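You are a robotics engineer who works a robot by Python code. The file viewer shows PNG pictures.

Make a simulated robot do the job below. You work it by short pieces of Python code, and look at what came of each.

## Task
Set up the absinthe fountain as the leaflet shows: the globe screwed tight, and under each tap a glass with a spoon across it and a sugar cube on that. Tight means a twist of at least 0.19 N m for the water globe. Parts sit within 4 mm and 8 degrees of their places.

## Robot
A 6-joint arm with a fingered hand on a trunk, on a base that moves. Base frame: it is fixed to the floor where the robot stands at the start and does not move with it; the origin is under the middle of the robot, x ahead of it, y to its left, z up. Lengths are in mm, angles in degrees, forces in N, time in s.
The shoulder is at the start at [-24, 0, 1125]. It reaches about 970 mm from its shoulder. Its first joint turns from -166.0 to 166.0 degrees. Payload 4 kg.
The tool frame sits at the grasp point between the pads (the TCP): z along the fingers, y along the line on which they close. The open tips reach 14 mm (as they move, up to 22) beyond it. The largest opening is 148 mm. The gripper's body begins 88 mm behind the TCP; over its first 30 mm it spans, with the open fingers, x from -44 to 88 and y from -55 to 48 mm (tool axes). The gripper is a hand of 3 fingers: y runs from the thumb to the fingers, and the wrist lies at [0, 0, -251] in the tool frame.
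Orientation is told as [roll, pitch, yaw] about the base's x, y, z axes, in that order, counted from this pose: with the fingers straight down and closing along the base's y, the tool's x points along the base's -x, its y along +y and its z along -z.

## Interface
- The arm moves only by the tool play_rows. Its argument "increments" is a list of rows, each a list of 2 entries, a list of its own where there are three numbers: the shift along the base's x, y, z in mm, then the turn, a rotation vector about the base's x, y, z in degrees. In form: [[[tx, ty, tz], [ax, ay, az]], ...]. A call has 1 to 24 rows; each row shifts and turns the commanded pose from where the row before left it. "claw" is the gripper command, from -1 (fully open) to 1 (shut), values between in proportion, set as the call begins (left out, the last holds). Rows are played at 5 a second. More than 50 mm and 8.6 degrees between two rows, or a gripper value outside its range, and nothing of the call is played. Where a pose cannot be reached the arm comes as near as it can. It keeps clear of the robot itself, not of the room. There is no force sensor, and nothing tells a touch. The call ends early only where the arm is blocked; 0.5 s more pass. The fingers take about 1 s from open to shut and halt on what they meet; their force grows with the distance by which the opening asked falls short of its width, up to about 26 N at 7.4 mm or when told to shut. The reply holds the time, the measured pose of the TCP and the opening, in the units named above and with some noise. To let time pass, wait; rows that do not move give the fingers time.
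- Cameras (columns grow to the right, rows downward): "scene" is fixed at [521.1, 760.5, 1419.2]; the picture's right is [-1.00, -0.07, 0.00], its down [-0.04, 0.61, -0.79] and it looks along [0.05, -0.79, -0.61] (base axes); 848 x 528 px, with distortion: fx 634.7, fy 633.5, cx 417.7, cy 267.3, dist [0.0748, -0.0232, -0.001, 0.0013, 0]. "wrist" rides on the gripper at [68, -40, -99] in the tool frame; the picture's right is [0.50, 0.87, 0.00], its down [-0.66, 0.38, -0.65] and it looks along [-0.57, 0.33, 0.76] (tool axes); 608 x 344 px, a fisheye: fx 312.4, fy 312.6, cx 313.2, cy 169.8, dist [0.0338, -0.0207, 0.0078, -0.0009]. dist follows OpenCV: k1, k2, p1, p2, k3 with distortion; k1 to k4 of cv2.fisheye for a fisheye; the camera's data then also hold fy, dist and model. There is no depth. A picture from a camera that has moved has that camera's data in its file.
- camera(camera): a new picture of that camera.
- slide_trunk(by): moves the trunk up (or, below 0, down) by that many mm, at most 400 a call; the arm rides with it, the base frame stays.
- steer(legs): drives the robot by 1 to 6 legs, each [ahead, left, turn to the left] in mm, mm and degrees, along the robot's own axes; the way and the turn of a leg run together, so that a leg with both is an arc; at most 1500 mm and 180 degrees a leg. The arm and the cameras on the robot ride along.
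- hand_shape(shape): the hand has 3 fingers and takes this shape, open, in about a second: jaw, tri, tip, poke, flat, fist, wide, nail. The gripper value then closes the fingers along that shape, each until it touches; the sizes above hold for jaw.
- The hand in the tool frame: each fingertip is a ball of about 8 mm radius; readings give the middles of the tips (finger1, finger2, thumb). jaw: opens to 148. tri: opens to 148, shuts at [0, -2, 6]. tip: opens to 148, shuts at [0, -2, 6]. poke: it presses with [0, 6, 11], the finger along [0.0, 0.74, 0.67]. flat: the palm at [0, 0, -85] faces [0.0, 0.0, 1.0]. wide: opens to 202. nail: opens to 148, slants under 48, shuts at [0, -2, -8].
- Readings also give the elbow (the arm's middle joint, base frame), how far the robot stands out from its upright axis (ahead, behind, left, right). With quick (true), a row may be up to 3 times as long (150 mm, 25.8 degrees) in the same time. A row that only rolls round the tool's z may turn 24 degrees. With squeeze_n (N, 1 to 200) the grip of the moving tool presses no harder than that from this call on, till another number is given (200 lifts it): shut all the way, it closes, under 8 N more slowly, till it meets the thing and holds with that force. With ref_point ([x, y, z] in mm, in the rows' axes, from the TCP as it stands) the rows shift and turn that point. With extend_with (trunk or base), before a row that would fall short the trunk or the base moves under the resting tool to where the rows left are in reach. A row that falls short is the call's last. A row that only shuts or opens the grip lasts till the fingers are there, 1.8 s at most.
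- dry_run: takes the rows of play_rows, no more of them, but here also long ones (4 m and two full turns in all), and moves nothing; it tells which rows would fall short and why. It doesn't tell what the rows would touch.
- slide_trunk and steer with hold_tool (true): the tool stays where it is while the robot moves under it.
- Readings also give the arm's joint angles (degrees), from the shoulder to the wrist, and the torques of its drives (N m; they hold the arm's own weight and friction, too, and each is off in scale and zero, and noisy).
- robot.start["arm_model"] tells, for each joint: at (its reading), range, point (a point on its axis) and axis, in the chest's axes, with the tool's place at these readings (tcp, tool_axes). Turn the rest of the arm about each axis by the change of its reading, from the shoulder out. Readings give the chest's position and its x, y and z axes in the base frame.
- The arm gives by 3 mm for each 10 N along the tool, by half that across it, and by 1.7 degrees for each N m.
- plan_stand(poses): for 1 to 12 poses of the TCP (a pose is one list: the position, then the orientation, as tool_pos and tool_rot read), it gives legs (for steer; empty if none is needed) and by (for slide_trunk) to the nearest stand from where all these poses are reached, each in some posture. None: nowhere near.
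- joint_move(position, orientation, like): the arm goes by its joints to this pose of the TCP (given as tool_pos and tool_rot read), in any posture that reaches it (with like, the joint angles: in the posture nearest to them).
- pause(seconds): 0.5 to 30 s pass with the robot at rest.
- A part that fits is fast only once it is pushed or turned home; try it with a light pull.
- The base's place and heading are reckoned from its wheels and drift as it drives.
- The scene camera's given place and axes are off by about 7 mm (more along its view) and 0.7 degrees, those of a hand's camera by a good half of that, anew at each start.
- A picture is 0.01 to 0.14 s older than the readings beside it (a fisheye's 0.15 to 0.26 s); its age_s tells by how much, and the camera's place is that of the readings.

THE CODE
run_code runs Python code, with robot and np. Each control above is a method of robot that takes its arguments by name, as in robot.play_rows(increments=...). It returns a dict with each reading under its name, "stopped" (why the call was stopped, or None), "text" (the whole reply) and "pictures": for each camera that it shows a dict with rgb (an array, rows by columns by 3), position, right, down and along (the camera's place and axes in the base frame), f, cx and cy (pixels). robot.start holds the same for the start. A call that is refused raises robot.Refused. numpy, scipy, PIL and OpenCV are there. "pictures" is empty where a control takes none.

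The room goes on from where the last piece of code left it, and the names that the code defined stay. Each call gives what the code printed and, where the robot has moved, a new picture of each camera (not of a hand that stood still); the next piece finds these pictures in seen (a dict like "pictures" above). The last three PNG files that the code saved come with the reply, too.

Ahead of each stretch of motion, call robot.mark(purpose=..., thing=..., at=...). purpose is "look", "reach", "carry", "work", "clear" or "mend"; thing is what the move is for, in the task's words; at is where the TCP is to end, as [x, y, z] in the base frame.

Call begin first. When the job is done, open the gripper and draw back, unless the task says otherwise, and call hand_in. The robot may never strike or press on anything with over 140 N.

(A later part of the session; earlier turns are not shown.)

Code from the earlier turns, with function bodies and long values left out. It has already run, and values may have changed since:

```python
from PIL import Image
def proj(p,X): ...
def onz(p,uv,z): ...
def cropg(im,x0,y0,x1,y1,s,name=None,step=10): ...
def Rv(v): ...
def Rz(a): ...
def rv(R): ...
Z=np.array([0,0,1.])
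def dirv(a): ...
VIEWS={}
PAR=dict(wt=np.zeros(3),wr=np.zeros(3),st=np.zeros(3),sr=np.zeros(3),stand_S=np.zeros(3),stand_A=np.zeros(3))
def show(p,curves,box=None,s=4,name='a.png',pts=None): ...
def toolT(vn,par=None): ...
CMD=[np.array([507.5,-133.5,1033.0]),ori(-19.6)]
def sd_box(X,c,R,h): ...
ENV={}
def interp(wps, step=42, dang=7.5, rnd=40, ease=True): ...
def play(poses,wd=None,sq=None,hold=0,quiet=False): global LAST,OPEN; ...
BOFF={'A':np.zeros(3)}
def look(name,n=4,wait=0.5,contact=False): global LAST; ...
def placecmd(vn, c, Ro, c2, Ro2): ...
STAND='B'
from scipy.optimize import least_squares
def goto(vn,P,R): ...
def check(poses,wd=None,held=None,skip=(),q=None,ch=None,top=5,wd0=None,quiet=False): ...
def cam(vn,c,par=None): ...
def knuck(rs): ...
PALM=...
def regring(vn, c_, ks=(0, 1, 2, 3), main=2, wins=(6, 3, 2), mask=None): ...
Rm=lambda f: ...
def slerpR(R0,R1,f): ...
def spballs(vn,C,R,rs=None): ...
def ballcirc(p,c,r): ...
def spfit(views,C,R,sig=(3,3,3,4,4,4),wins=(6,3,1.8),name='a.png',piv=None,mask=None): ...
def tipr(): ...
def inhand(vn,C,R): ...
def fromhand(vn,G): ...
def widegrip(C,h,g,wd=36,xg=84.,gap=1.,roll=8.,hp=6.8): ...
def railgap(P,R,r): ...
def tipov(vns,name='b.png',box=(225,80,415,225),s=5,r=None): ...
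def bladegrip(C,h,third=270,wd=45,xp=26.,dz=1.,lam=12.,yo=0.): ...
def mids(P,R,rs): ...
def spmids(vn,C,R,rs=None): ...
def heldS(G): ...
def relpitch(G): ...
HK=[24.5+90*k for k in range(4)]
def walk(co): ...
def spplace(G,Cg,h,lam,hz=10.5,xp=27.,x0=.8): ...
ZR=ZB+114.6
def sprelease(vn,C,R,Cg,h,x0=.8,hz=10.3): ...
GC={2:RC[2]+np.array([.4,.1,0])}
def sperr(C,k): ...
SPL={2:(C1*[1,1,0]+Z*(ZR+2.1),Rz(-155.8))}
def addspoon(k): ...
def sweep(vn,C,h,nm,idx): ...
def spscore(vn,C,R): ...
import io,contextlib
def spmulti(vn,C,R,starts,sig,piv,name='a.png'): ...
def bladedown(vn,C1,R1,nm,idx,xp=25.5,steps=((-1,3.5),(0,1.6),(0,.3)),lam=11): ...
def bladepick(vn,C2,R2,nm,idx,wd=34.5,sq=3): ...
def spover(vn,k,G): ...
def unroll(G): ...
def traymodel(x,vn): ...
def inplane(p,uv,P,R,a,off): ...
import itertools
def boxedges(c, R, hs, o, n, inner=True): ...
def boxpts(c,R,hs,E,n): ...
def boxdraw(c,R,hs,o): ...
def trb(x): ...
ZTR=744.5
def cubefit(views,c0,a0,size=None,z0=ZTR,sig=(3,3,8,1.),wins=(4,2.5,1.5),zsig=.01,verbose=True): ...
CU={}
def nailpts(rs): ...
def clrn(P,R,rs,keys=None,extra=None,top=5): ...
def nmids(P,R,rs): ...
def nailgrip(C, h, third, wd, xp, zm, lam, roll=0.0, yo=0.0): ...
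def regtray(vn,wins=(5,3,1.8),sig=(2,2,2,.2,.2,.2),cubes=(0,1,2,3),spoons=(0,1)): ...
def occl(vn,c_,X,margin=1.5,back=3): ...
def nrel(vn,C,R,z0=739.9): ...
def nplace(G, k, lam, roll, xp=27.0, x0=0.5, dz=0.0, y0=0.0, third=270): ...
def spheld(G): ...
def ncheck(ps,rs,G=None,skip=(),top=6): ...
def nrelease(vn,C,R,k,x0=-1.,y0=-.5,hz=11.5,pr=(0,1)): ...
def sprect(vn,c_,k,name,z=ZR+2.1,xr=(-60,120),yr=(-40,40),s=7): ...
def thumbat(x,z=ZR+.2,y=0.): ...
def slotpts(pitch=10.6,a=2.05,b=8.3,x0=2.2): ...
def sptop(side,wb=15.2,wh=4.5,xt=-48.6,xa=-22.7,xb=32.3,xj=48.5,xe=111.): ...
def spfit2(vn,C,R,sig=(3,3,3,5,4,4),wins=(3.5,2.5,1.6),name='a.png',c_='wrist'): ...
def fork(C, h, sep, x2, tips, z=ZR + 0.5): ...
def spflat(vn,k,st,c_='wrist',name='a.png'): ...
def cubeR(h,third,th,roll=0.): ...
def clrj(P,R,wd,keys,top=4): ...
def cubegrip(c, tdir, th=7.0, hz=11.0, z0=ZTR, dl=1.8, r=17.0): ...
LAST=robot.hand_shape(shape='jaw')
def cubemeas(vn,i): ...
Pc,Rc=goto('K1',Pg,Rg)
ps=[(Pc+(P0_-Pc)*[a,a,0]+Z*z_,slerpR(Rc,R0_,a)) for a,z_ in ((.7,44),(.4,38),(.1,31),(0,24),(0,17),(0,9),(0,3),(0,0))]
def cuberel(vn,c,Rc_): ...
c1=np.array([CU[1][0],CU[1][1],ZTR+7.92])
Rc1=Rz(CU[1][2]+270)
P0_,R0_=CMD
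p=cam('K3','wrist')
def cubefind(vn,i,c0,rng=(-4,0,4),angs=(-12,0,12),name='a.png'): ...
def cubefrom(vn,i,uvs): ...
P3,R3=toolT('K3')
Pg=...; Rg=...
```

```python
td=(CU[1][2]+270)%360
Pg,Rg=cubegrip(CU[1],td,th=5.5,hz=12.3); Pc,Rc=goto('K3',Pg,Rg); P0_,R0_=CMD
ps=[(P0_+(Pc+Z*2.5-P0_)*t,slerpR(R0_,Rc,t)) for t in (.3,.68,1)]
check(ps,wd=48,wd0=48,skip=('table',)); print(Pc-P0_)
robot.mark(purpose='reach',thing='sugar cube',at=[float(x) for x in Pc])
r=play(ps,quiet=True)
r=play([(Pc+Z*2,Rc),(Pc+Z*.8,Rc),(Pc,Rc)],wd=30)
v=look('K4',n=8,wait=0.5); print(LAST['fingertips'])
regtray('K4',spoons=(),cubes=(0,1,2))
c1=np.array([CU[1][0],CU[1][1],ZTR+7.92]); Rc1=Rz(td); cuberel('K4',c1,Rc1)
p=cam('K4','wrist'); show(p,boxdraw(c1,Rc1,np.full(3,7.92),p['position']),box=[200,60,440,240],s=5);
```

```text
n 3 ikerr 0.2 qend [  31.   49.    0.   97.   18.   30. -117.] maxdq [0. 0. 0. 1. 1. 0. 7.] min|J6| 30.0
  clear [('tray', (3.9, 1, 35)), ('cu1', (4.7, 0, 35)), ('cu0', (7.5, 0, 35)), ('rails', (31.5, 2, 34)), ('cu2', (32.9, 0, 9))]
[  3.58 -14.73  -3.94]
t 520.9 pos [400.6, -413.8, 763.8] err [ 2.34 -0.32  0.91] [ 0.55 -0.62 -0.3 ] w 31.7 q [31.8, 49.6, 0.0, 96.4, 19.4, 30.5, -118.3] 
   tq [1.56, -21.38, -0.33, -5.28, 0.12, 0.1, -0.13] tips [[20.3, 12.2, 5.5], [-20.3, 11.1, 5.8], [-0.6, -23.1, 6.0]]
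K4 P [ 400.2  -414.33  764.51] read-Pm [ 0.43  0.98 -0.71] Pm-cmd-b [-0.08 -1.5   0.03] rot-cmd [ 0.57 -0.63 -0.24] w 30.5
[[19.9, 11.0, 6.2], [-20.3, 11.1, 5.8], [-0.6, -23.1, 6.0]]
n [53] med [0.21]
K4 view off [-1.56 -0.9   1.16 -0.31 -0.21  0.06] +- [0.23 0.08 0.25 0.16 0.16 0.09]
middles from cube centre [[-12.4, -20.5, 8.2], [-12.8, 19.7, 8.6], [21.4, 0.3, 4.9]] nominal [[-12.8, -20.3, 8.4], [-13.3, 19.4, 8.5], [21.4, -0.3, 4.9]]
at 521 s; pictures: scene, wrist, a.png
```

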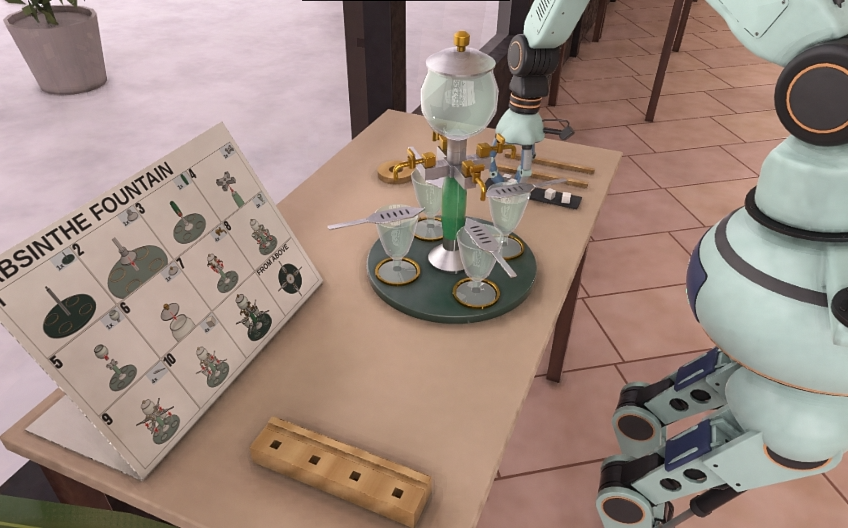

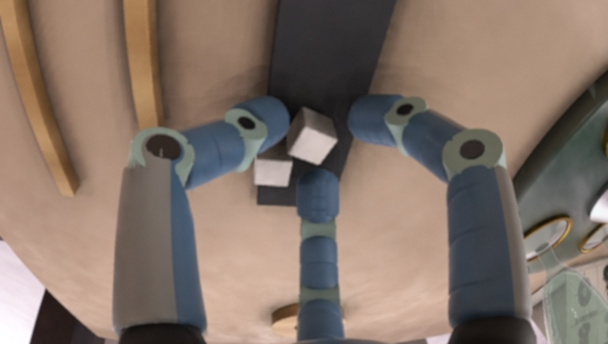

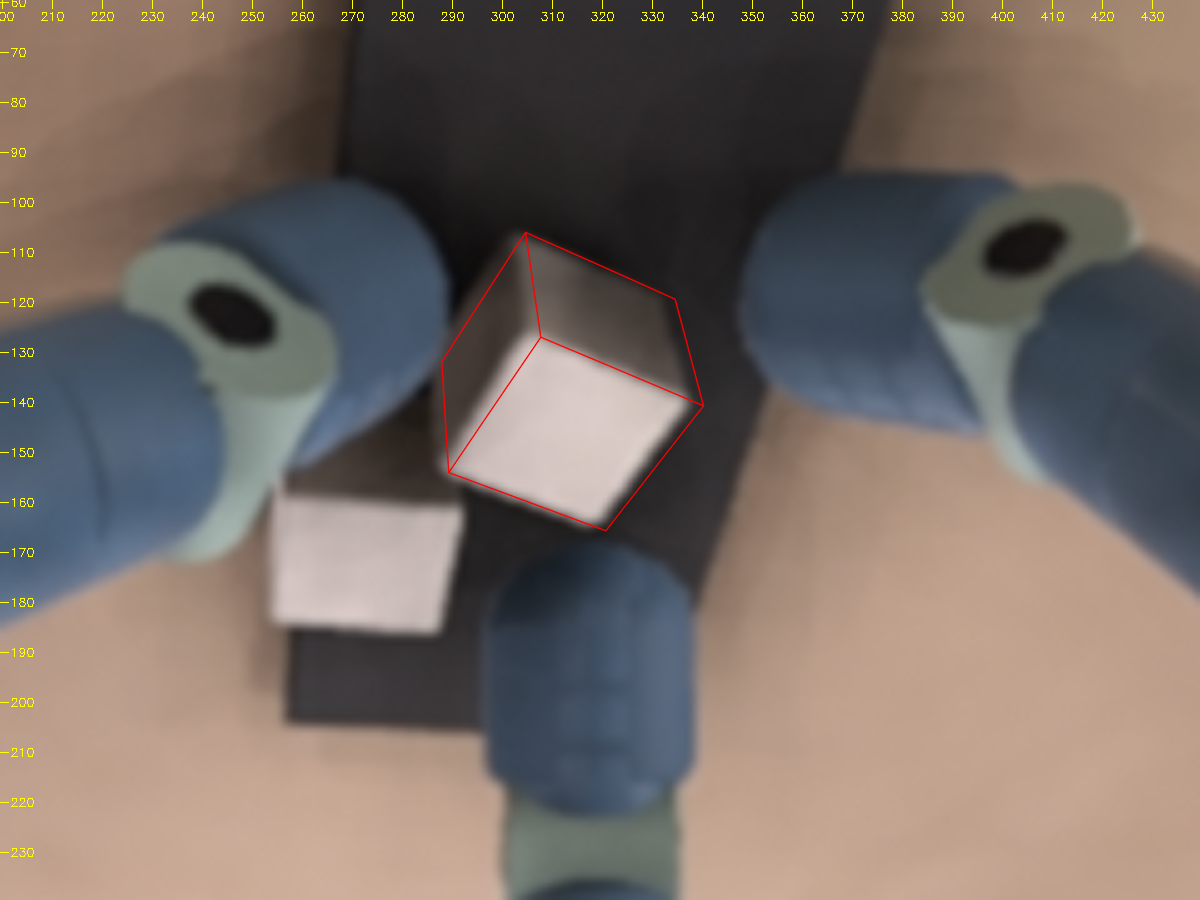

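```python
cubefind('K4',1,CU[1][:3],rng=(0,),angs=(0,),name=None)
c1=np.array([CU[1][0],CU[1][1],ZTR+7.92]); Rc1=Rz(CU[1][2]+270); cuberel('K4',c1,Rc1); G=inhand('K4',c1,Rc1)
P0_,R0_=CMD
r=play([(P0_-Z*1.0,R0_)],quiet=True)
r=play([tuple(CMD)],wd=6,sq=4,hold=1); print(LAST['fingertips'])
assert 10<LAST['width']<24
P0_,R0_=CMD
robot.mark(purpose='carry',thing='sugar cube',at=[float(x) for x in P0_+Z*22])
r=play([(P0_+Z*z_,R0_) for z_ in (4,12,22)])
v=look('K5',n=6,wait=0.5); print(LAST['fingertips']); PAR['e_K5']=PAR['e_K4'].copy()
c2,Rc2=fromhand('K5',G)
p=cam('K5','wrist'); show(p,boxdraw(c2,Rc2,np.full(3,7.92),p['position']),box=[240,70,400,220],s=7);
```

```text
cube 1 [ 397.45 -416.26  -40.51   15.85  744.5 ] score 28.8
middles from cube centre [[-13.6, -20.7, 8.2], [-14.1, 19.5, 8.6], [20.1, 0.1, 4.9]] nominal [[-13.9, -20.5, 8.4], [-14.5, 19.2, 8.5], [20.2, -0.5, 4.9]]
t 523.0 pos [400.2, -414.9, 763.0] err [ 1.94 -1.42  1.11] [ 0.55 -0.62 -0.3 ] w 14.1 q [31.8, 49.7, 0.0, 96.3, 19.4, 30.4, -118.4] 
   tq [1.31, -20.84, -0.54, -5.1, 0.08, 0.14, -0.13] tips [[11.5, 5.3, 4.5], [-13.1, 6.3, 4.8], [0.0, -13.0, 4.9]]
[[11.5, 5.3, 4.5], [-13.1, 6.3, 4.8], [0.0, -13.0, 4.9]]
t 524.1 pos [400.8, -413.8, 785.6] err [ 2.54 -0.32  1.71] [ 0.55 -0.62 -0.3 ] w 13.7 q [31.9, 46.9, 0.0, 97.5, 18.6, 31.9, -117.4] 
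   tq [0.87, -20.78, -0.08, -5.78, 0.03, 0.27, -0.1] tips [[11.5, 5.3, 4.5], [-11.9, 5.6, 5.3], [0.3, -12.6, 4.2]]
K5 P [ 400.42 -414.16  785.42] read-Pm [0.11 0.34 0.1 ] Pm-cmd-b [ 0.23 -1.26 -0.09] rot-cmd [ 0.49 -0.57 -0.2 ] w 14.3
[[10.5, 6.2, 5.3], [-13.2, 5.9, 5.0], [0.7, -12.5, 4.4]]
at 525 s; pictures: scene, wrist, a.png
```

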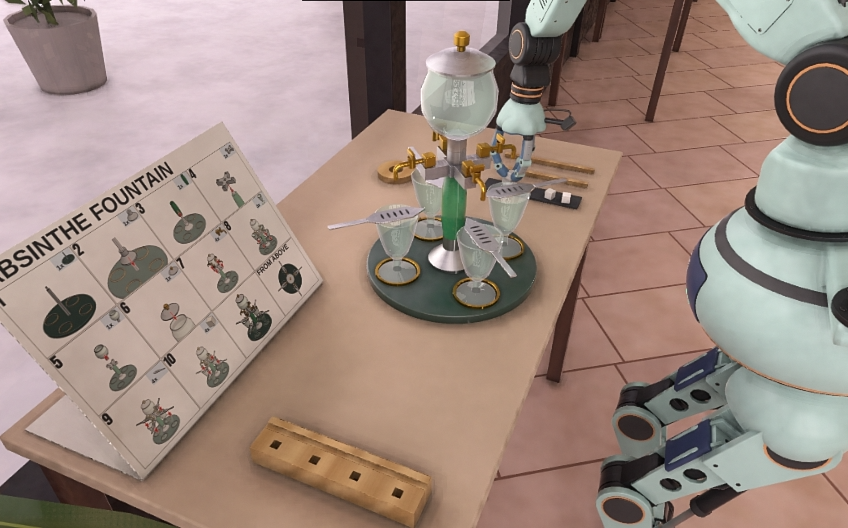

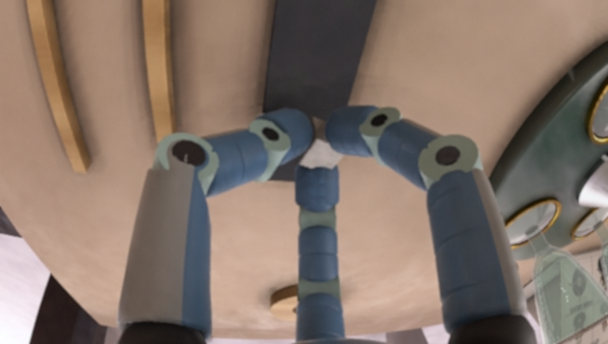

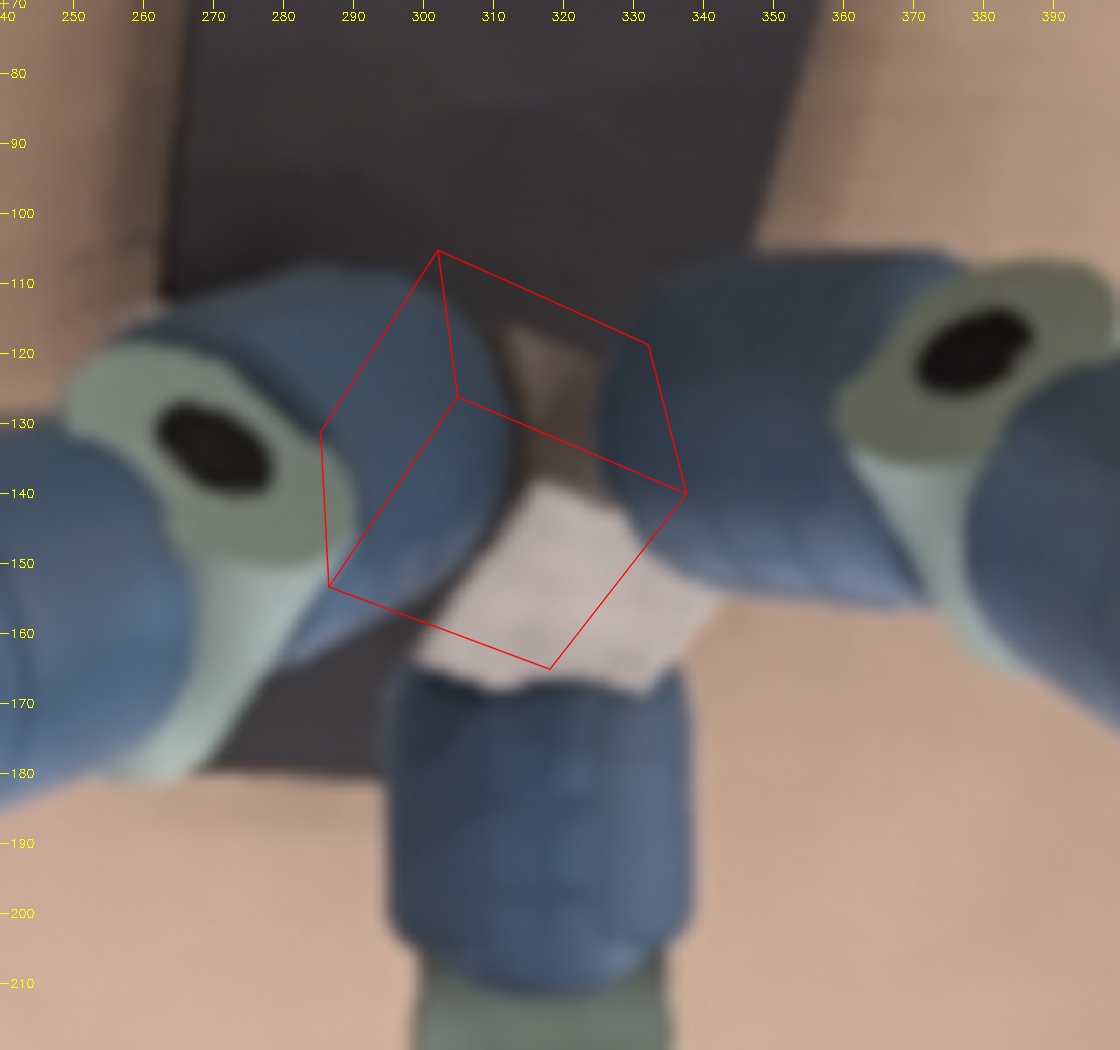

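```python
HC=7.92
def cubepnp(vn,c,R,corners,lines,sig=(4,4,3,6,6,6),name='a.png'):
    # corners: (signs, uv); lines: (signs a, signs b, uv on that edge)
    p=cam(vn,'wrist')
    def pose(x): return c+R@x[:3],R@Rv(x[3:])
    def res(x):
        c_,R_=pose(x); o=[]
        for s_,uv in corners: o+=list(proj(p,(c_+R_@(np.array(s_)*HC))[None])[0]-uv)
        for a,b,uv in lines:
            q=proj(p,c_+(np.array([a,b])*HC)@R_.T); t=(q[1]-q[0])/np.linalg.norm(q[1]-q[0]); w_=np.array(uv)-q[0]; o.append(t[0]*w_[1]-t[1]*w_[0])
        return np.r_[np.array(o)/.5,x/np.array(sig)]
    s=least_squares(res,np.zeros(6)); c_,R_=pose(s.x); print('dx',s.x,'+-',np.sqrt(np.diag(np.linalg.inv(s.jac.T@s.jac))),'res',s.fun[:-6].round(1))
    if name: show(p,boxdraw(c_,R_,np.full(3,HC),p['position']),box=[270,90,370,190],s=10,name=name)
    return c_,R_
p=cam('K5','wrist')
for s_ in itertools.product((-1,1),repeat=3): print(s_,proj(p,(c2+Rc2@(np.array(s_)*HC))[None]).round(0))
c3,Rc3=cubepnp('K5',c2,Rc2,[((1,-1,1),(316.3,137.3)),((1,1,1),(298.5,163.7)),((1,-1,-1),(312,115.7))],[((-1,-1,1),(-1,1,1),(342.5,155)),((-1,-1,1),(-1,1,1),(333,167)),((1,-1,1),(-1,-1,1),(328,142.5)),((1,1,1),(-1,1,1),(309,168)),((1,-1,-1),(-1,-1,-1),(323,120))])
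cuberel('K5',c3,Rc3); print('tilt',rv(Rc3@Rc2.T)@Rc2)
```

```text
(-1, -1, -1) [[332. 119.]]
(-1, -1, 1) [[338. 140.]]
(-1, 1, -1) [[314. 143.]]
(-1, 1, 1) [[318. 165.]]
(1, -1, -1) [[302. 105.]]
(1, -1, 1) [[305. 126.]]
(1, 1, -1) [[285. 131.]]
(1, 1, 1) [[286. 153.]]
dx [-6.58  2.41  0.44 -0.13 -1.82  0.55] +- [0.46 0.52 0.79 0.83 1.02 0.98] res [-0.   0.7 -1.1 -0.4 -0.8 -0.1  1.1  0.8  0.6  1.6 -0.7]
middles from cube centre [[-2.1, -13.7, 8.2], [-1.8, 10.0, 8.5], [16.5, -3.9, 6.6]] nominal [[-2.1, -13.7, 7.5], [-3.2, 9.3, 7.7], [16.3, -3.2, 5.0]]
tilt [-0.13 -1.82  0.55]
at 525 s; pictures: a.png
```

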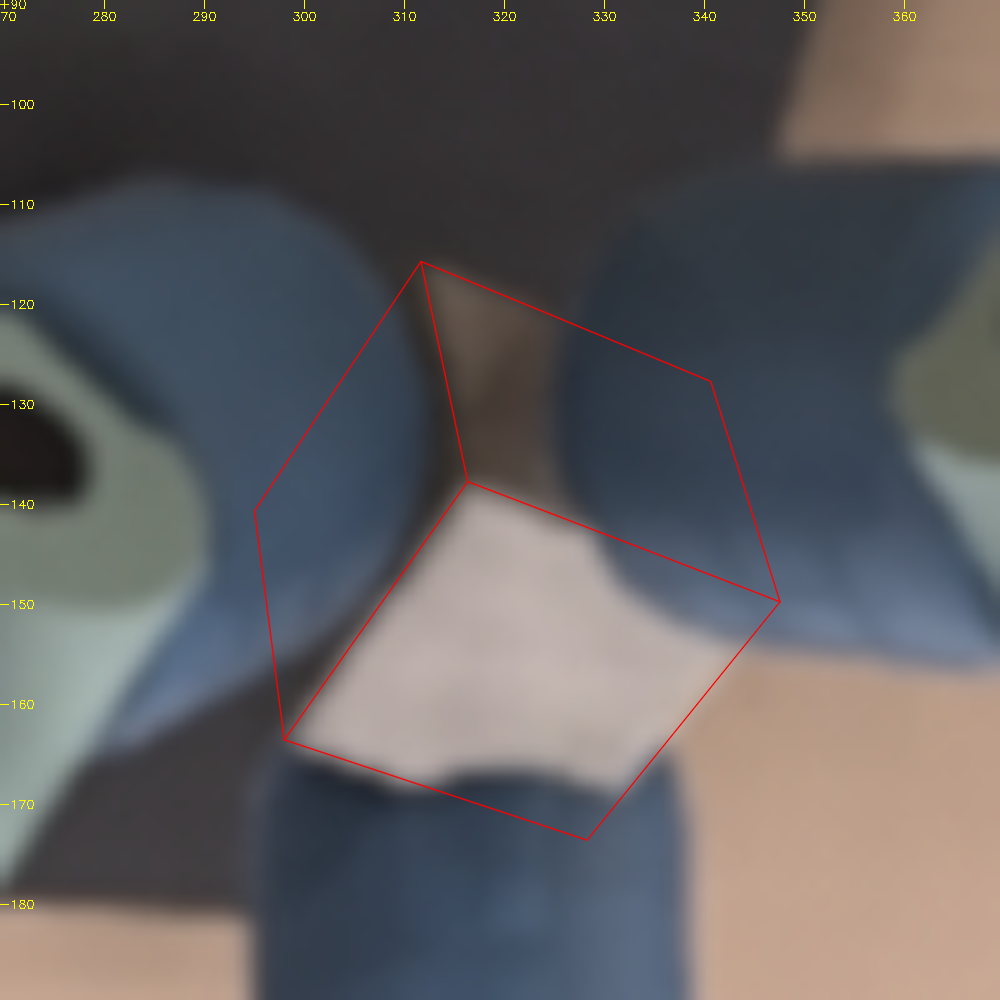

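```python
def cubepnp(vn,c,R,corners,lines,sig=(6,6,4,6,6,8),name='a.png',centre=True):
    p=cam(vn,'wrist'); P,Rt=toolT(vn); m=np.array(VIEWS[vn]['last']['fingertips'])@Rt.T+P
    def pose(x): return c+R@x[:3],R@Rv(x[3:])
    def res(x):
        c_,R_=pose(x); o=[]
        for s_,uv in corners: o+=list(proj(p,(c_+R_@(np.array(s_)*HC))[None])[0]-uv)
        for a,b,uv in lines:
            q=proj(p,c_+(np.array([a,b])*HC)@R_.T); t=(q[1]-q[0])/np.linalg.norm(q[1]-q[0]); w_=np.array(uv)-q[0]; o.append(t[0]*w_[1]-t[1]*w_[0])
        return np.r_[np.array(o)/.7,centre*((m[:2].mean(0)-c_)@R_[:,1])/.4,x/np.array(sig)]
    s=least_squares(res,np.zeros(6)); c_,R_=pose(s.x); print('dx',s.x,'+-',np.sqrt(np.diag(np.linalg.inv(s.jac.T@s.jac))),'res',s.fun[:-6].round(1))
    if name: show(p,boxdraw(c_,R_,np.full(3,HC),p['position']),box=[270,90,370,190],s=10,name=name)
    return c_,R_
OBS=([((1,-1,1),(316.3,137.3)),((1,1,1),(298.3,163.9)),((1,-1,-1),(311.7,115.5))],[((-1,-1,1),(-1,1,1),(343,155)),((-1,-1,1),(-1,1,1),(333.3,167.3)),((1,-1,1),(-1,-1,1),(328,142.5)),((1,1,1),(-1,1,1),(309,168.4)),((1,-1,-1),(-1,-1,-1),(323,120))])
c3,Rc3=cubepnp('K5',c2,Rc2,*OBS,name=None); cuberel('K5',c3,Rc3); G=inhand('K5',c3,Rc3); print(G[0])
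v=look('K6',n=6,wait=1.0); print(LAST['fingertips']); PAR['e_K6']=PAR['e_K4'].copy()
p=cam('K6','wrist'); show(p,boxdraw(*fromhand('K6',G),np.full(3,HC),p['position']),box=[270,90,370,190],s=10);
def cplace(G,k,th,gap=.6,x0=0.,y0=0.):
    h=HK[k]; R=cubeR(h,270,th); Rc_=R@G[1]; R=Rz((h-np.degrees(np.arctan2(Rc_[1,0],Rc_[0,0]))+45)%90-45)@R; Rc_=R@G[1]
    low=np.abs(Rc_[2]).sum()*HC; c=GC[k]*[1,1,0]+dirv(h)*x0+dirv(h+90)*y0+Z*(ZR+2.1+gap+low); return c-R@G[0],R
for th in (8,10,12,14):
    P_,R_=cplace(G,3,th); Rc_=R_@G[1]
    print(th,'tilt',np.degrees(np.arccos(Rc_[2,2])).round(1),'thumb over spoon',[(mids(P_,R_,[r_]*3)[2,2]-ZR-2.1).round(1) for r_ in (13,21)],clrj(P_,R_,26,('t3','globe'),2))
```

```text
dx [-5.36  0.93  2.78  0.22 -1.93  0.73] +- [0.4  0.36 0.61 1.12 1.38 1.33] res [-0.1  0.2 -1.   0.2 -0.6 -0.5  1.   0.9  0.7  0.8  0.1 -0.7]
middles from cube centre [[-3.4, -12.1, 6.0], [-3.0, 11.6, 6.2], [15.3, -2.4, 4.3]] nominal [[-3.4, -12.2, 5.3], [-4.5, 10.9, 5.4], [15.1, -1.7, 2.7]]
[-1.67  2.04 10.73]
K6 P [ 400.45 -414.13  785.42] read-Pm [0.16 0.39 0.1 ] Pm-cmd-b [ 0.29 -1.21 -0.09] rot-cmd [ 0.49 -0.57 -0.2 ] w 14.3
[[10.9, 5.5, 5.0], [-13.2, 5.9, 5.0], [-0.1, -13.2, 4.4]]
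8 tilt 0.2 thumb over spoon [np.float64(11.2), np.float64(10.0)] [(3.6, 't3', [0.0, 36.0, -99.0]), (21.4, 'globe', [0.0, 48.0, -118.0])]
10 tilt 2.2 thumb over spoon [np.float64(10.9), np.float64(9.5)] [(5.4, 't3', [-7.0, 43.0, -86.0]), (25.6, 'globe', [0.0, 48.0, -118.0])]
12 tilt 4.2 thumb over spoon [np.float64(10.6), np.float64(8.9)] [(7.5, 't3', [0.0, 43.0, -86.0]), (29.9, 'globe', [0.0, 48.0, -118.0])]
14 tilt 6.2 thumb over spoon [np.float64(10.3), np.float64(8.4)] [(10.3, 't3', [0.0, 43.0, -86.0]), (34.2, 'globe', [0.0, 48.0, -118.0])]
at 526 s; pictures: scene, wrist, a.png
```

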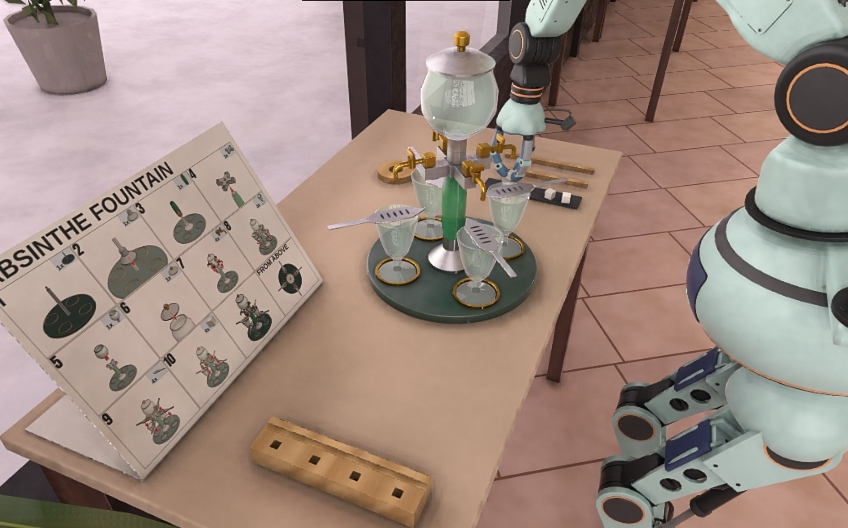

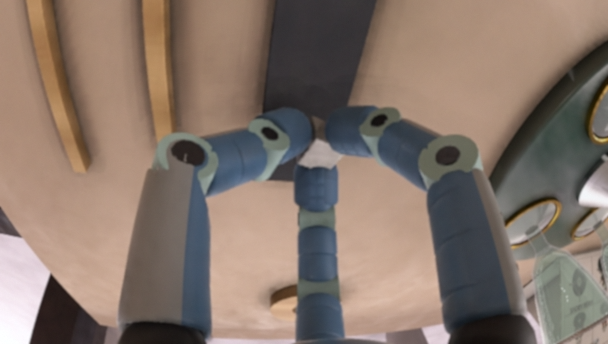

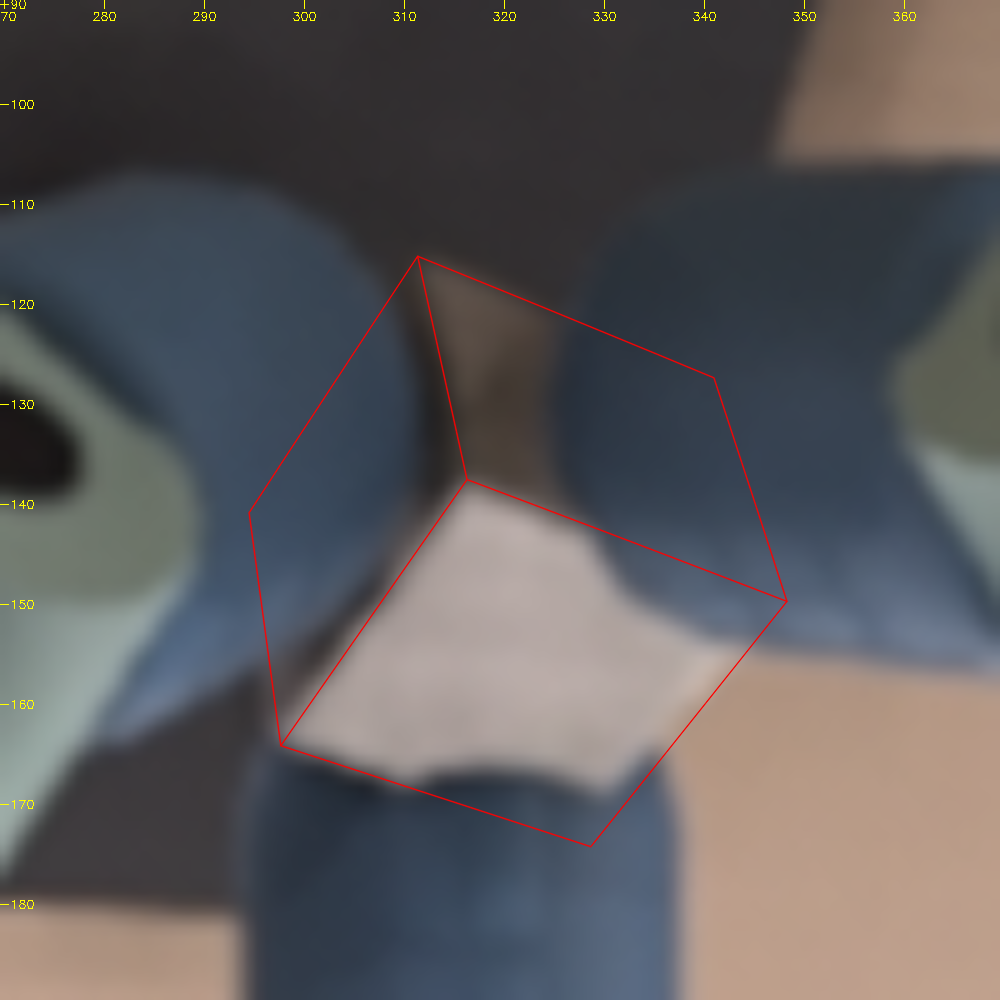

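```python
def heldC(G): return np.vstack([np.r_[G[0],11.][None],PALM,knuck([14]*3)])
ENV.pop('cu1'); k=3; d=dirv(HK[k])
Pf,Rf=cplace(G,k,9,gap=2.2,x0=2.5); print(Pf)
Ph,Rh=Pf+Z*9-BOFF[STAND]+[.5,1.4,.5],Rf; P0_,R0_=CMD
wps=[(P0_+[10,5,35],slerpR(R0_,Rh,.1)),(np.array([545,-345,900.]),slerpR(R0_,Rh,.78)),(Ph+d*45+Z*7,Rh),(Ph,Rh)]
ps=interp(wps,step=40,dang=7.5,rnd=35)
qs,e,res=check(ps,wd=12,wd0=12,held=heldC(G),top=8); print(np.c_[np.array([p_[0] for p_ in ps]),qs[1:]].round(0))
```

```text
[ 560.74 -236.4   892.48]
n 11 ikerr 0.0 qend [   6.   38.    0.   87.    8.   54. -146.] maxdq [4. 3. 0. 6. 2. 4. 4.] min|J6| 32.0
  clear [('sb3', (8.6, 10, 68)), ('g3', (10.9, 10, 68)), ('sh3', (14.0, 8, 68)), ('t3', (14.4, 9, 400)), ('globe', (20.5, 10, 144)), ('crossB', (27.3, 10, 6)), ('cu0', (28.7, 0, 35)), ('tray', (39.9, 0, 68))]
[[ 404. -411.  804.   31.   45.    0.   97.   16.   34. -118.]
 [ 422. -402.  827.   29.   43.    0.   96.   15.   38. -122.]
 [ 445. -391.  841.   27.   42.    0.   93.   13.   42. -125.]
 [ 468. -381.  855.   24.   42.    0.   90.   12.   45. -129.]
 [ 491. -370.  868.   22.   42.    0.   87.   11.   49. -132.]
 [ 514. -359.  882.   20.   43.    0.   83.   10.   53. -136.]
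 [ 537. -346.  895.   17.   43.    0.   79.    9.   57. -140.]
 [ 556. -321.  902.   14.   43.    0.   78.    8.   59. -144.]
 [ 572. -286.  906.   10.   42.    0.   78.    8.   59. -147.]
 [ 566. -251.  903.    7.   40.    0.   84.    8.   56. -146.]
 [ 559. -235.  900.    6.   38.    0.   87.    8.   54. -146.]]
at 526 s; pictures: none, as the robot has not moved
```

```python
robot.mark(purpose='carry',thing='sugar cube',at=[float(x) for x in Ph])
r=play(ps)
v=look('K7',n=8,wait=0.5); print(LAST['fingertips'])
regring('K7','wrist',main=3)
Cq,Rq=spfit2('K7',*SPL[3],sig=(2,2,1,.3,.3,2),name='b.png'); print(sperr(Cq,3),Cq[2]-ZR)
c4,Rc4=fromhand('K7',G); print(sperr(c4,3),c4[2]-ZR-2.1-HC)
p=cam('K7','wrist'); show(p,boxdraw(c4,Rc4,np.full(3,HC),p['position']),box=[270,90,370,190],s=10);
```

```text
t 528.3 pos [561.2, -234.7, 901.6] err [1.96 0.5  1.22] [ 0.27  0.12 -0.27] w 13.3 q [6.5, 38.4, 0.0, 87.3, 8.6, 54.1, -145.6] 
   tq [0.72, -20.59, -0.54, -7.17, 0.18, 0.26, -0.15] tips [[11.7, 6.1, 4.8], [-13.2, 5.9, 5.0], [0.4, -12.3, 4.8]]
K7 P [ 560.63 -234.69  902.04] read-Pm [ 0.34 -0.14 -0.26] Pm-cmd-b [-0.88  0.44  0.09] rot-cmd [ 0.41  0.06 -0.49] w 13.3
[[11.7, 6.1, 4.8], [-13.2, 5.9, 5.0], [0.4, -12.3, 4.8]]
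K7 wrist ring off [-0.37 -2.08 -0.36] +- [0.24 0.25 0.62] 21 80 0.08
n [45] med [0.16]
spoon [ 560.57 -229.11  872.1 ] head -66.94 handle up -0.04 roll 0.01 dx [-0.29  0.55  0.18  0.01  0.04 -0.04] +- [0.1  0.14 0.23 0.29 0.25 0.16]
[-0.5  1.2] 2.2996037004801337
[ 1.1 -0.5] 11.611592767336996
at 529 s; pictures: scene, wrist, b.png, a.png
```

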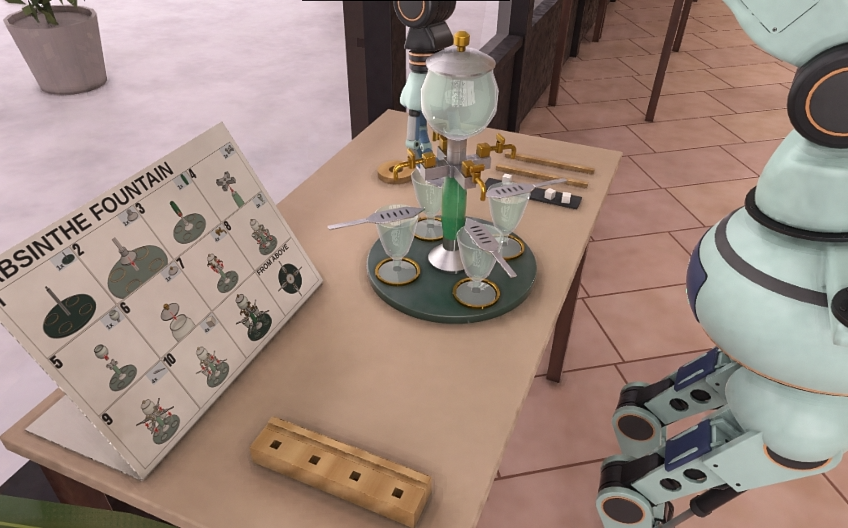

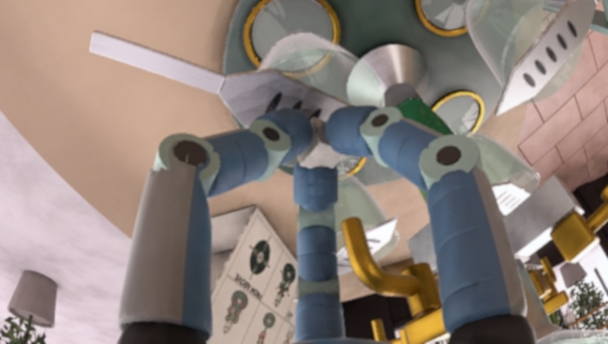

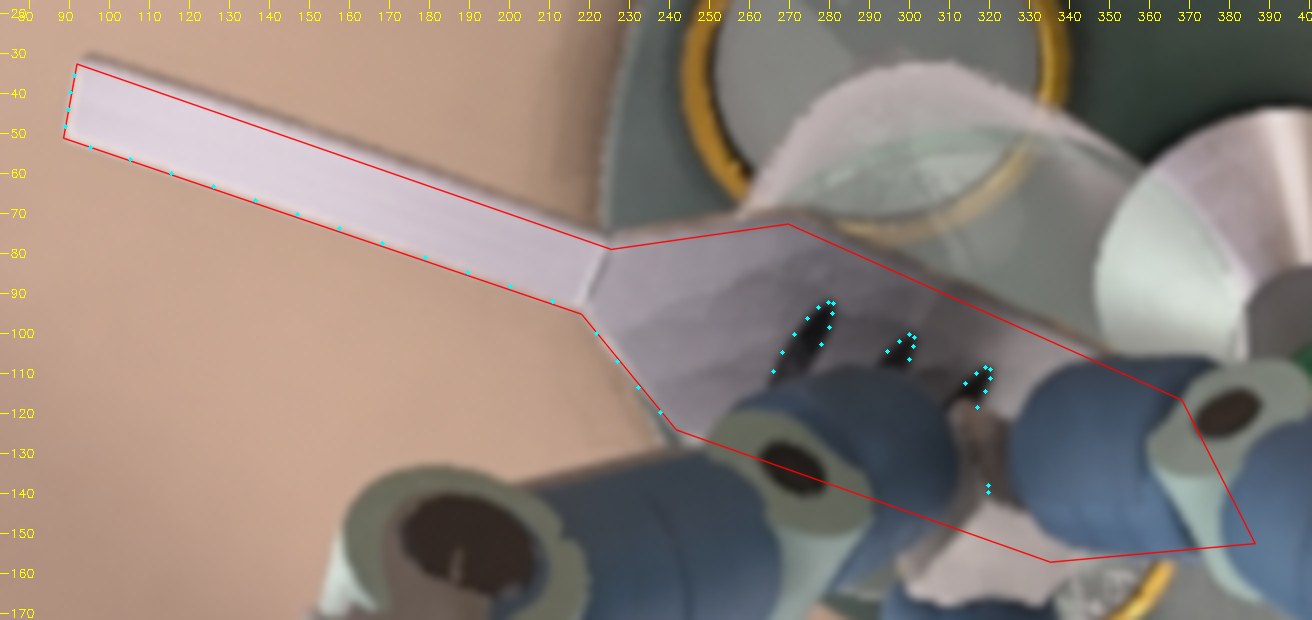

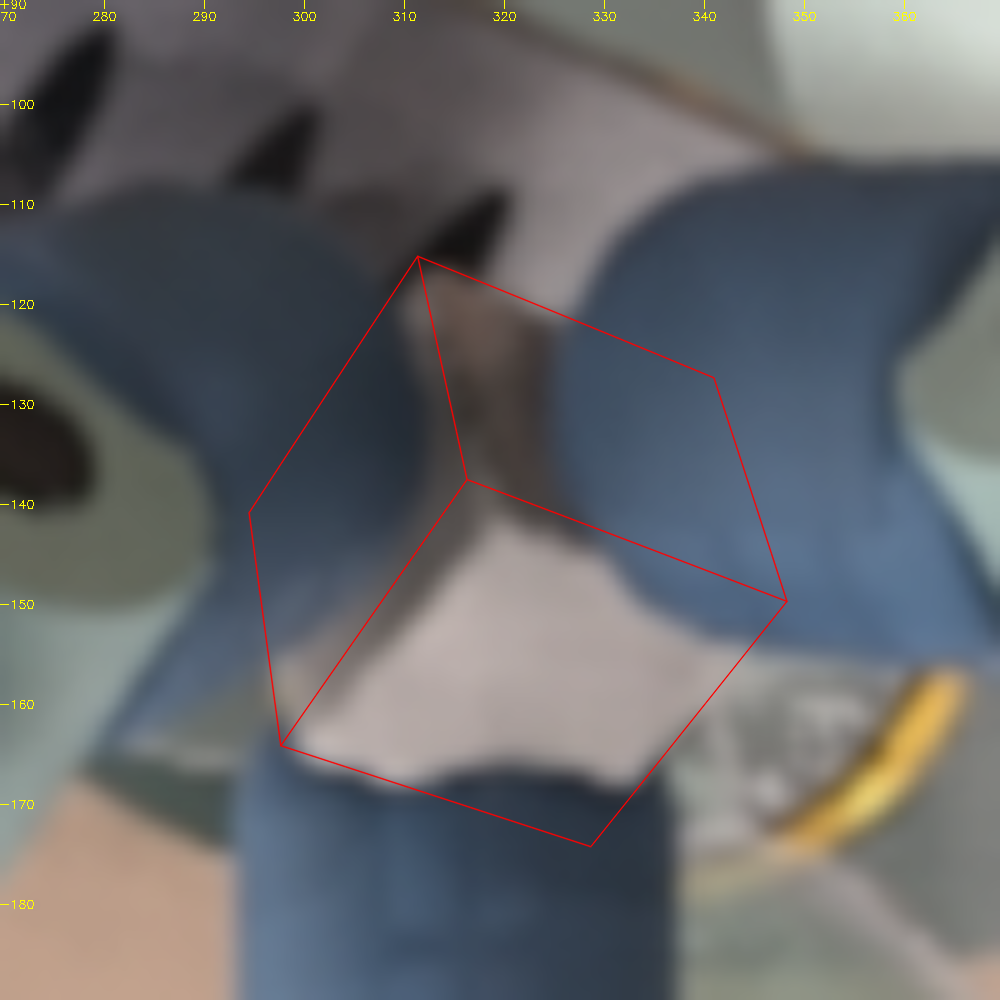

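```python
OBS=([((1,-1,1),(318.7,141)),((1,1,1),(299.3,164.7)),((1,-1,-1),(313,116.3))],[((-1,-1,1),(-1,1,1),(340.7,157)),((-1,-1,1),(-1,1,1),(334.3,166)),((1,-1,1),(-1,-1,1),(329,145)),((1,1,1),(-1,1,1),(308,168.6)),((1,-1,-1),(-1,-1,-1),(324,122))])
c5,Rc5=cubepnp('K7',c4,Rc4,*OBS,sig=(3,3,3,10,10,10)); cuberel('K7',c5,Rc5); print(sperr(c5,3),'rot',rv(Rc5@Rz(HK[3]).T)@Rz(HK[3]),'low',c5[2]-np.abs(Rc5[2]).sum()*HC-ZR-2.1)
```

```text
dx [ 0.44 -0.33  0.84 -2.78 -5.61 -2.77] +- [0.42 0.35 0.58 1.11 1.33 1.39] res [ 0.3 -0.5 -1.7  1.2 -2.  -1.4  3.3  1.1  1.   0.3  2.3 -2.5]
middles from cube centre [[-2.5, -13.4, 5.3], [-3.5, 11.4, 6.2], [14.9, -1.2, 1.6]] nominal [[-3.3, -13.1, 4.2], [-5.0, 10.7, 5.5], [14.6, -0.7, 0.4]]
[ 1.6 -0.8] rot [-2.55 -4.04 -3.15] low 11.56148179290326
at 529 s; pictures: a.png
```

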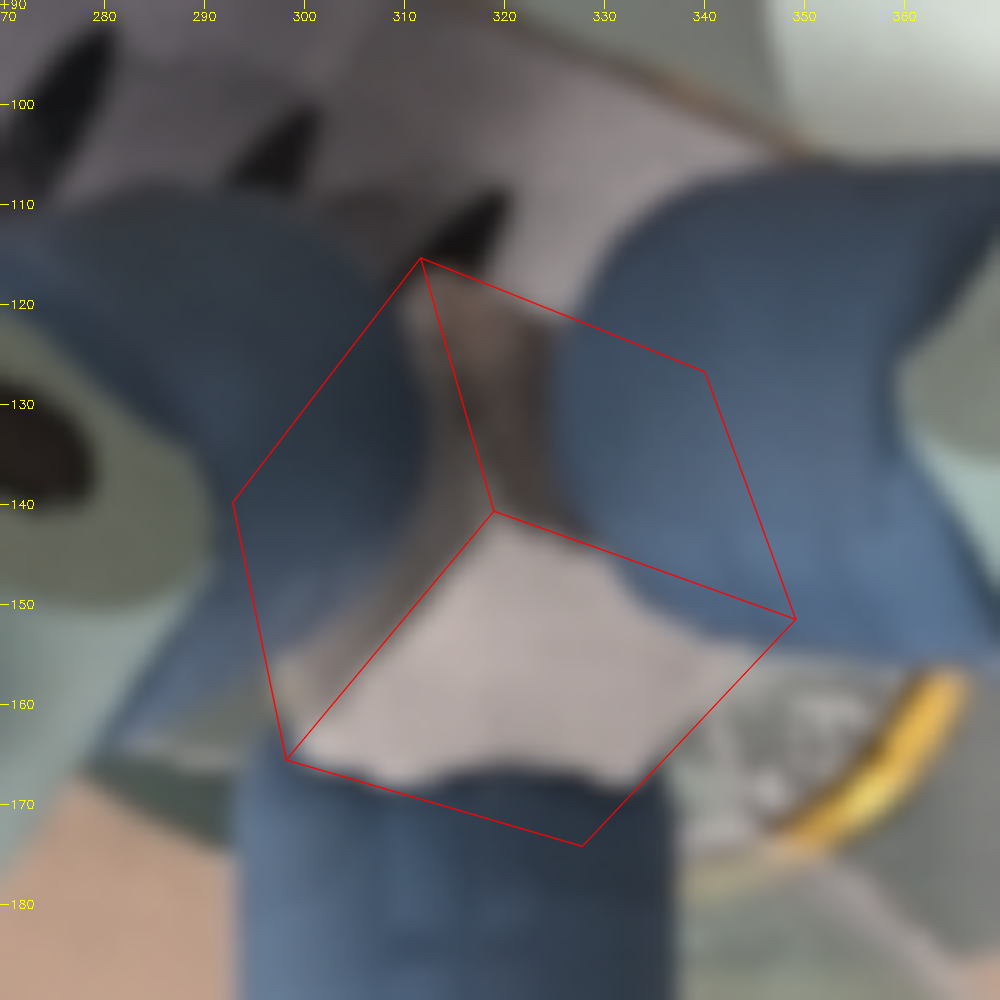

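```python
def crelease(vn,c,Rc_,k,x0=2.5,y0=0.,hz=11.4,zs=ZR+2.1,gain=.8):
    P,Rt=toolT(vn); h=HK[k]; dh=gain*((h-np.degrees(np.arctan2(Rc_[1,0],Rc_[0,0]))+45)%90-45)
    dz=max(zs+hz-mids(P,Rt,[20.5]*3)[2,2],zs+1.2-(c[2]-np.abs(Rc_[2]).sum()*HC))
    tg=GC[k]*[1,1,0]+dirv(h)*x0+dirv(h+90)*y0+Z*(c[2]+dz); print('shift',tg-c,'turn',round(dh,1),'gap',(c[2]+dz-np.abs(Rc_[2]).sum()*HC-zs).round(1))
    return placecmd(vn,c,np.eye(3),tg,Rz(dh))
Pr,Rr=crelease('K7',c5,Rc5,3,x0=2.4,y0=.4,hz=11.6)
robot.mark(purpose='carry',thing='sugar cube',at=[float(x) for x in Pr])
P0_,R0_=CMD
r=play([(P0_+(Pr-P0_)*np.array([a,a,b]),slerpR(R0_,Rr,a)) for a,b in((.7,.5),(1,.85),(1,1))])
P0_,R0_=CMD
robot.mark(purpose='clear',thing='sugar cube',at=[float(x) for x in P0_+Z*20])
r=play([tuple(CMD)],wd=25,quiet=True); print(LAST['fingertips'],LAST['clock'])
r=play([(P0_+Z*z_,R0_) for z_ in (3,10,17,20)])
v=look('K8',n=8,wait=0.5); print(LAST['fingertips'])
regring('K8','wrist',main=3)
Cq,Rq=spfit2('K8',Cq,Rq,sig=(2,2,1,.3,.3,2),name=None); print(sperr(Cq,3),Cq[2]-ZR)
ct=GC[3]*[1,1,0]+Z*(ZR+2.1+HC)
p=cam('K8','wrist'); show(p,boxdraw(ct,Rz(HK[3]),np.full(3,HC),p['position']),box=[250,60,390,190],s=8);
```

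```text
shift [ 1.45 -0.22 -8.91] turn 2.5 gap 2.7
t 529.8 pos [563.3, -235.2, 894.0] err [2.46 0.21 2.53] [ 0.45  0.   -0.22] w 13.4 q [6.4, 39.7, 0.0, 86.5, 8.3, 54.0, -147.9] 
   tq [-0.13, -20.68, -0.2, -6.72, 0.03, 0.14, -0.04] tips [[11.7, 6.1, 4.8], [-13.2, 5.9, 5.0], [0.4, -12.3, 4.8]]
[[16.6, 10.1, 5.2], [-17.2, 9.5, 4.8], [0.3, -19.1, 4.9]] 530.9
t 532.0 pos [562.8, -236.2, 911.8] err [ 1.96 -0.79  0.33] [ 0.45  0.22 -0.42] w 26.2 q [6.5, 37.9, 0.0, 86.2, 8.1, 56.1, -147.6] 
   tq [-0.43, -21.38, -0.45, -6.66, 0.04, 0.25, -0.08] tips [[17.5, 9.8, 4.6], [-17.6, 10.1, 5.2], [0.5, -20.3, 5.8]]
K8 P [ 562.44 -236.33  912.07] read-Pm [0.54 0.71 0.05] Pm-cmd-b [-0.58 -1.59 -1.42] rot-cmd [ 0.53  0.17 -0.44] w 26.2
[[17.5, 9.8, 4.6], [-17.6, 10.1, 5.2], [0.5, -20.3, 5.8]]
K8 wrist ring off [-0.05 -2.21 -0.06] +- [0.26 0.3  0.69] 18 88 0.12
n [60] med [0.25]
spoon [ 560.5  -229.33  871.85] head -66.82 handle up -0.1 roll -0.02 dx [ 0.18 -0.11 -0.27 -0.04  0.05  0.12] +- [0.1  0.13 0.2  0.29 0.22 0.14]
[-0.3  1. ] 2.0529510264610735
at 532 s; pictures: scene, wrist, a.png
```

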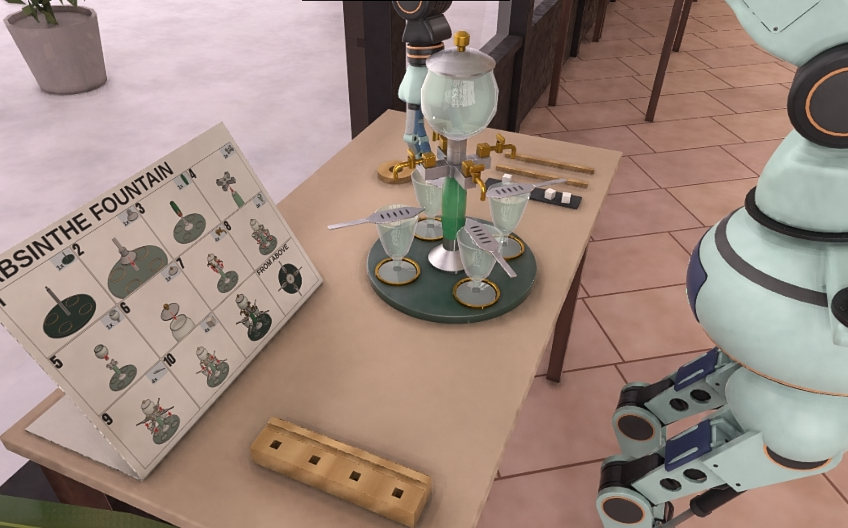

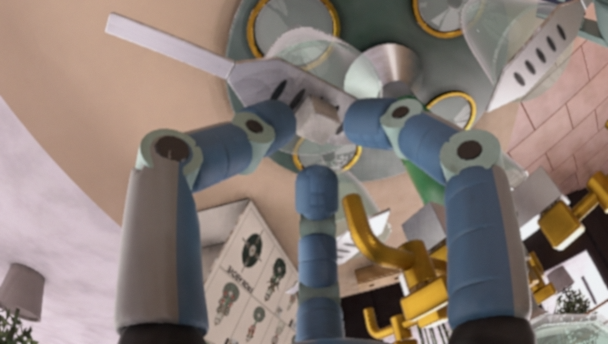

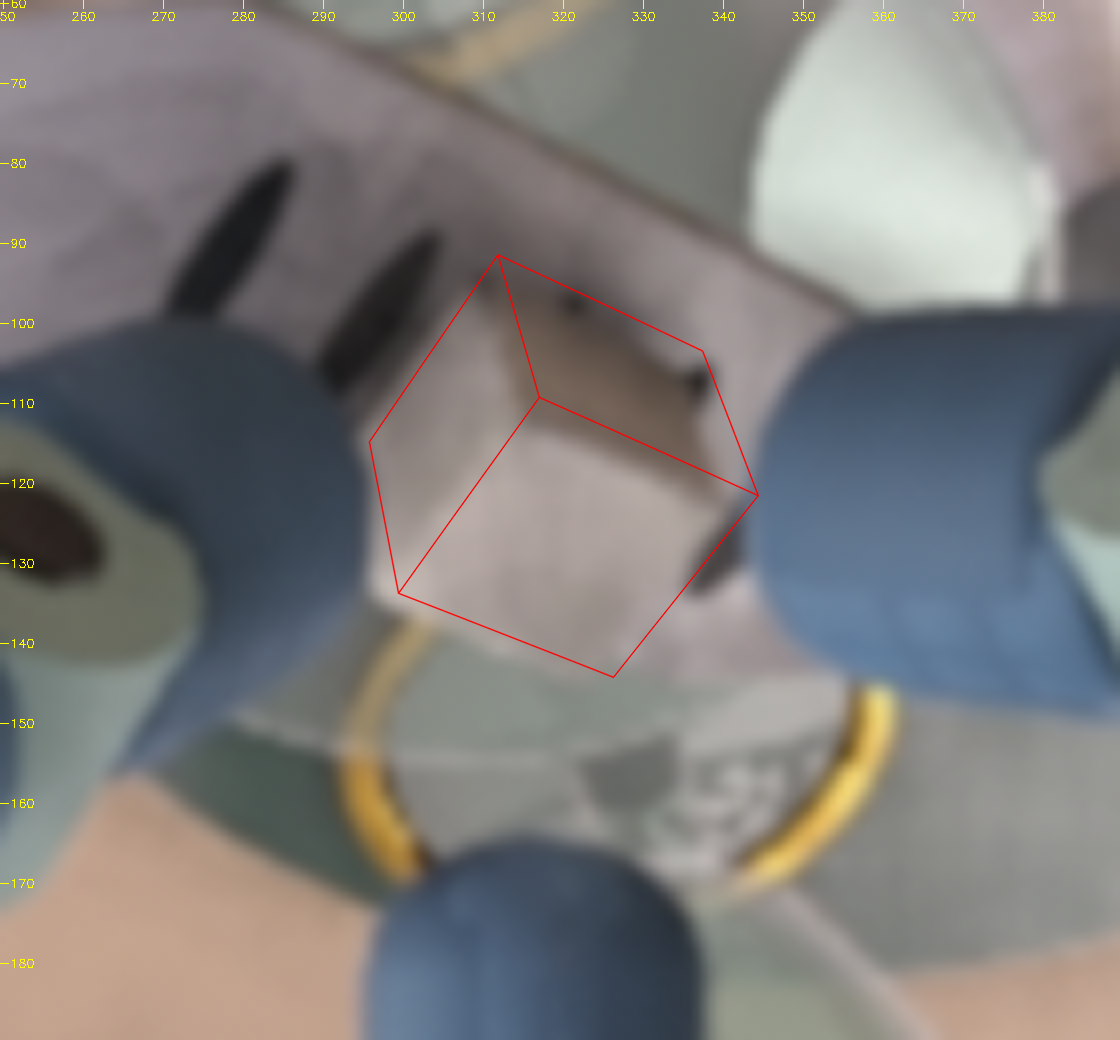

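```python
def cubeon(vn,k,name='a.png',c_='wrist',st=None):
    best=None; p=cam(vn,c_)
    for a,b,da in st or [(a,b,da) for a in (-2,0,2) for b in (-2,0,2) for da in (-4,4)]:
        with contextlib.redirect_stdout(io.StringIO()) as f:
            try: x,bx,uv=cubefit([(vn,c_,1)],(GC[k]+dirv(HK[k])*a+dirv(HK[k]+90)*b)[:2],HK[k]+da,size=15.75,z0=ZR+2.1,wins=(3,2,1.5))
            except Exception: continue
        l=f.getvalue().splitlines()[-1]; sc=int(l.split('[')[1].split(']')[0])*(1-float(l.split('med [')[1].split(']')[0]))
        if best is None or sc>best[0]: best=(sc,x,bx,uv)
    sc,x,bx,uv=best; print('cube on',k,'off',sperr(bx[0],k),'turn',round((x[2]-HK[k]+45)%90-45,1),'score',round(sc,1)); ENV['su%d'%k]=(sd_box,*bx)
    if name: show(p,boxdraw(*bx,p['position']),s=10,name=name,pts=uv[0])
    return x
cubeon('K8',3)
```

```text
cube on 3 off [0.9 1.6] turn -2.0 score 23.8
at 532 s; pictures: a.png
```

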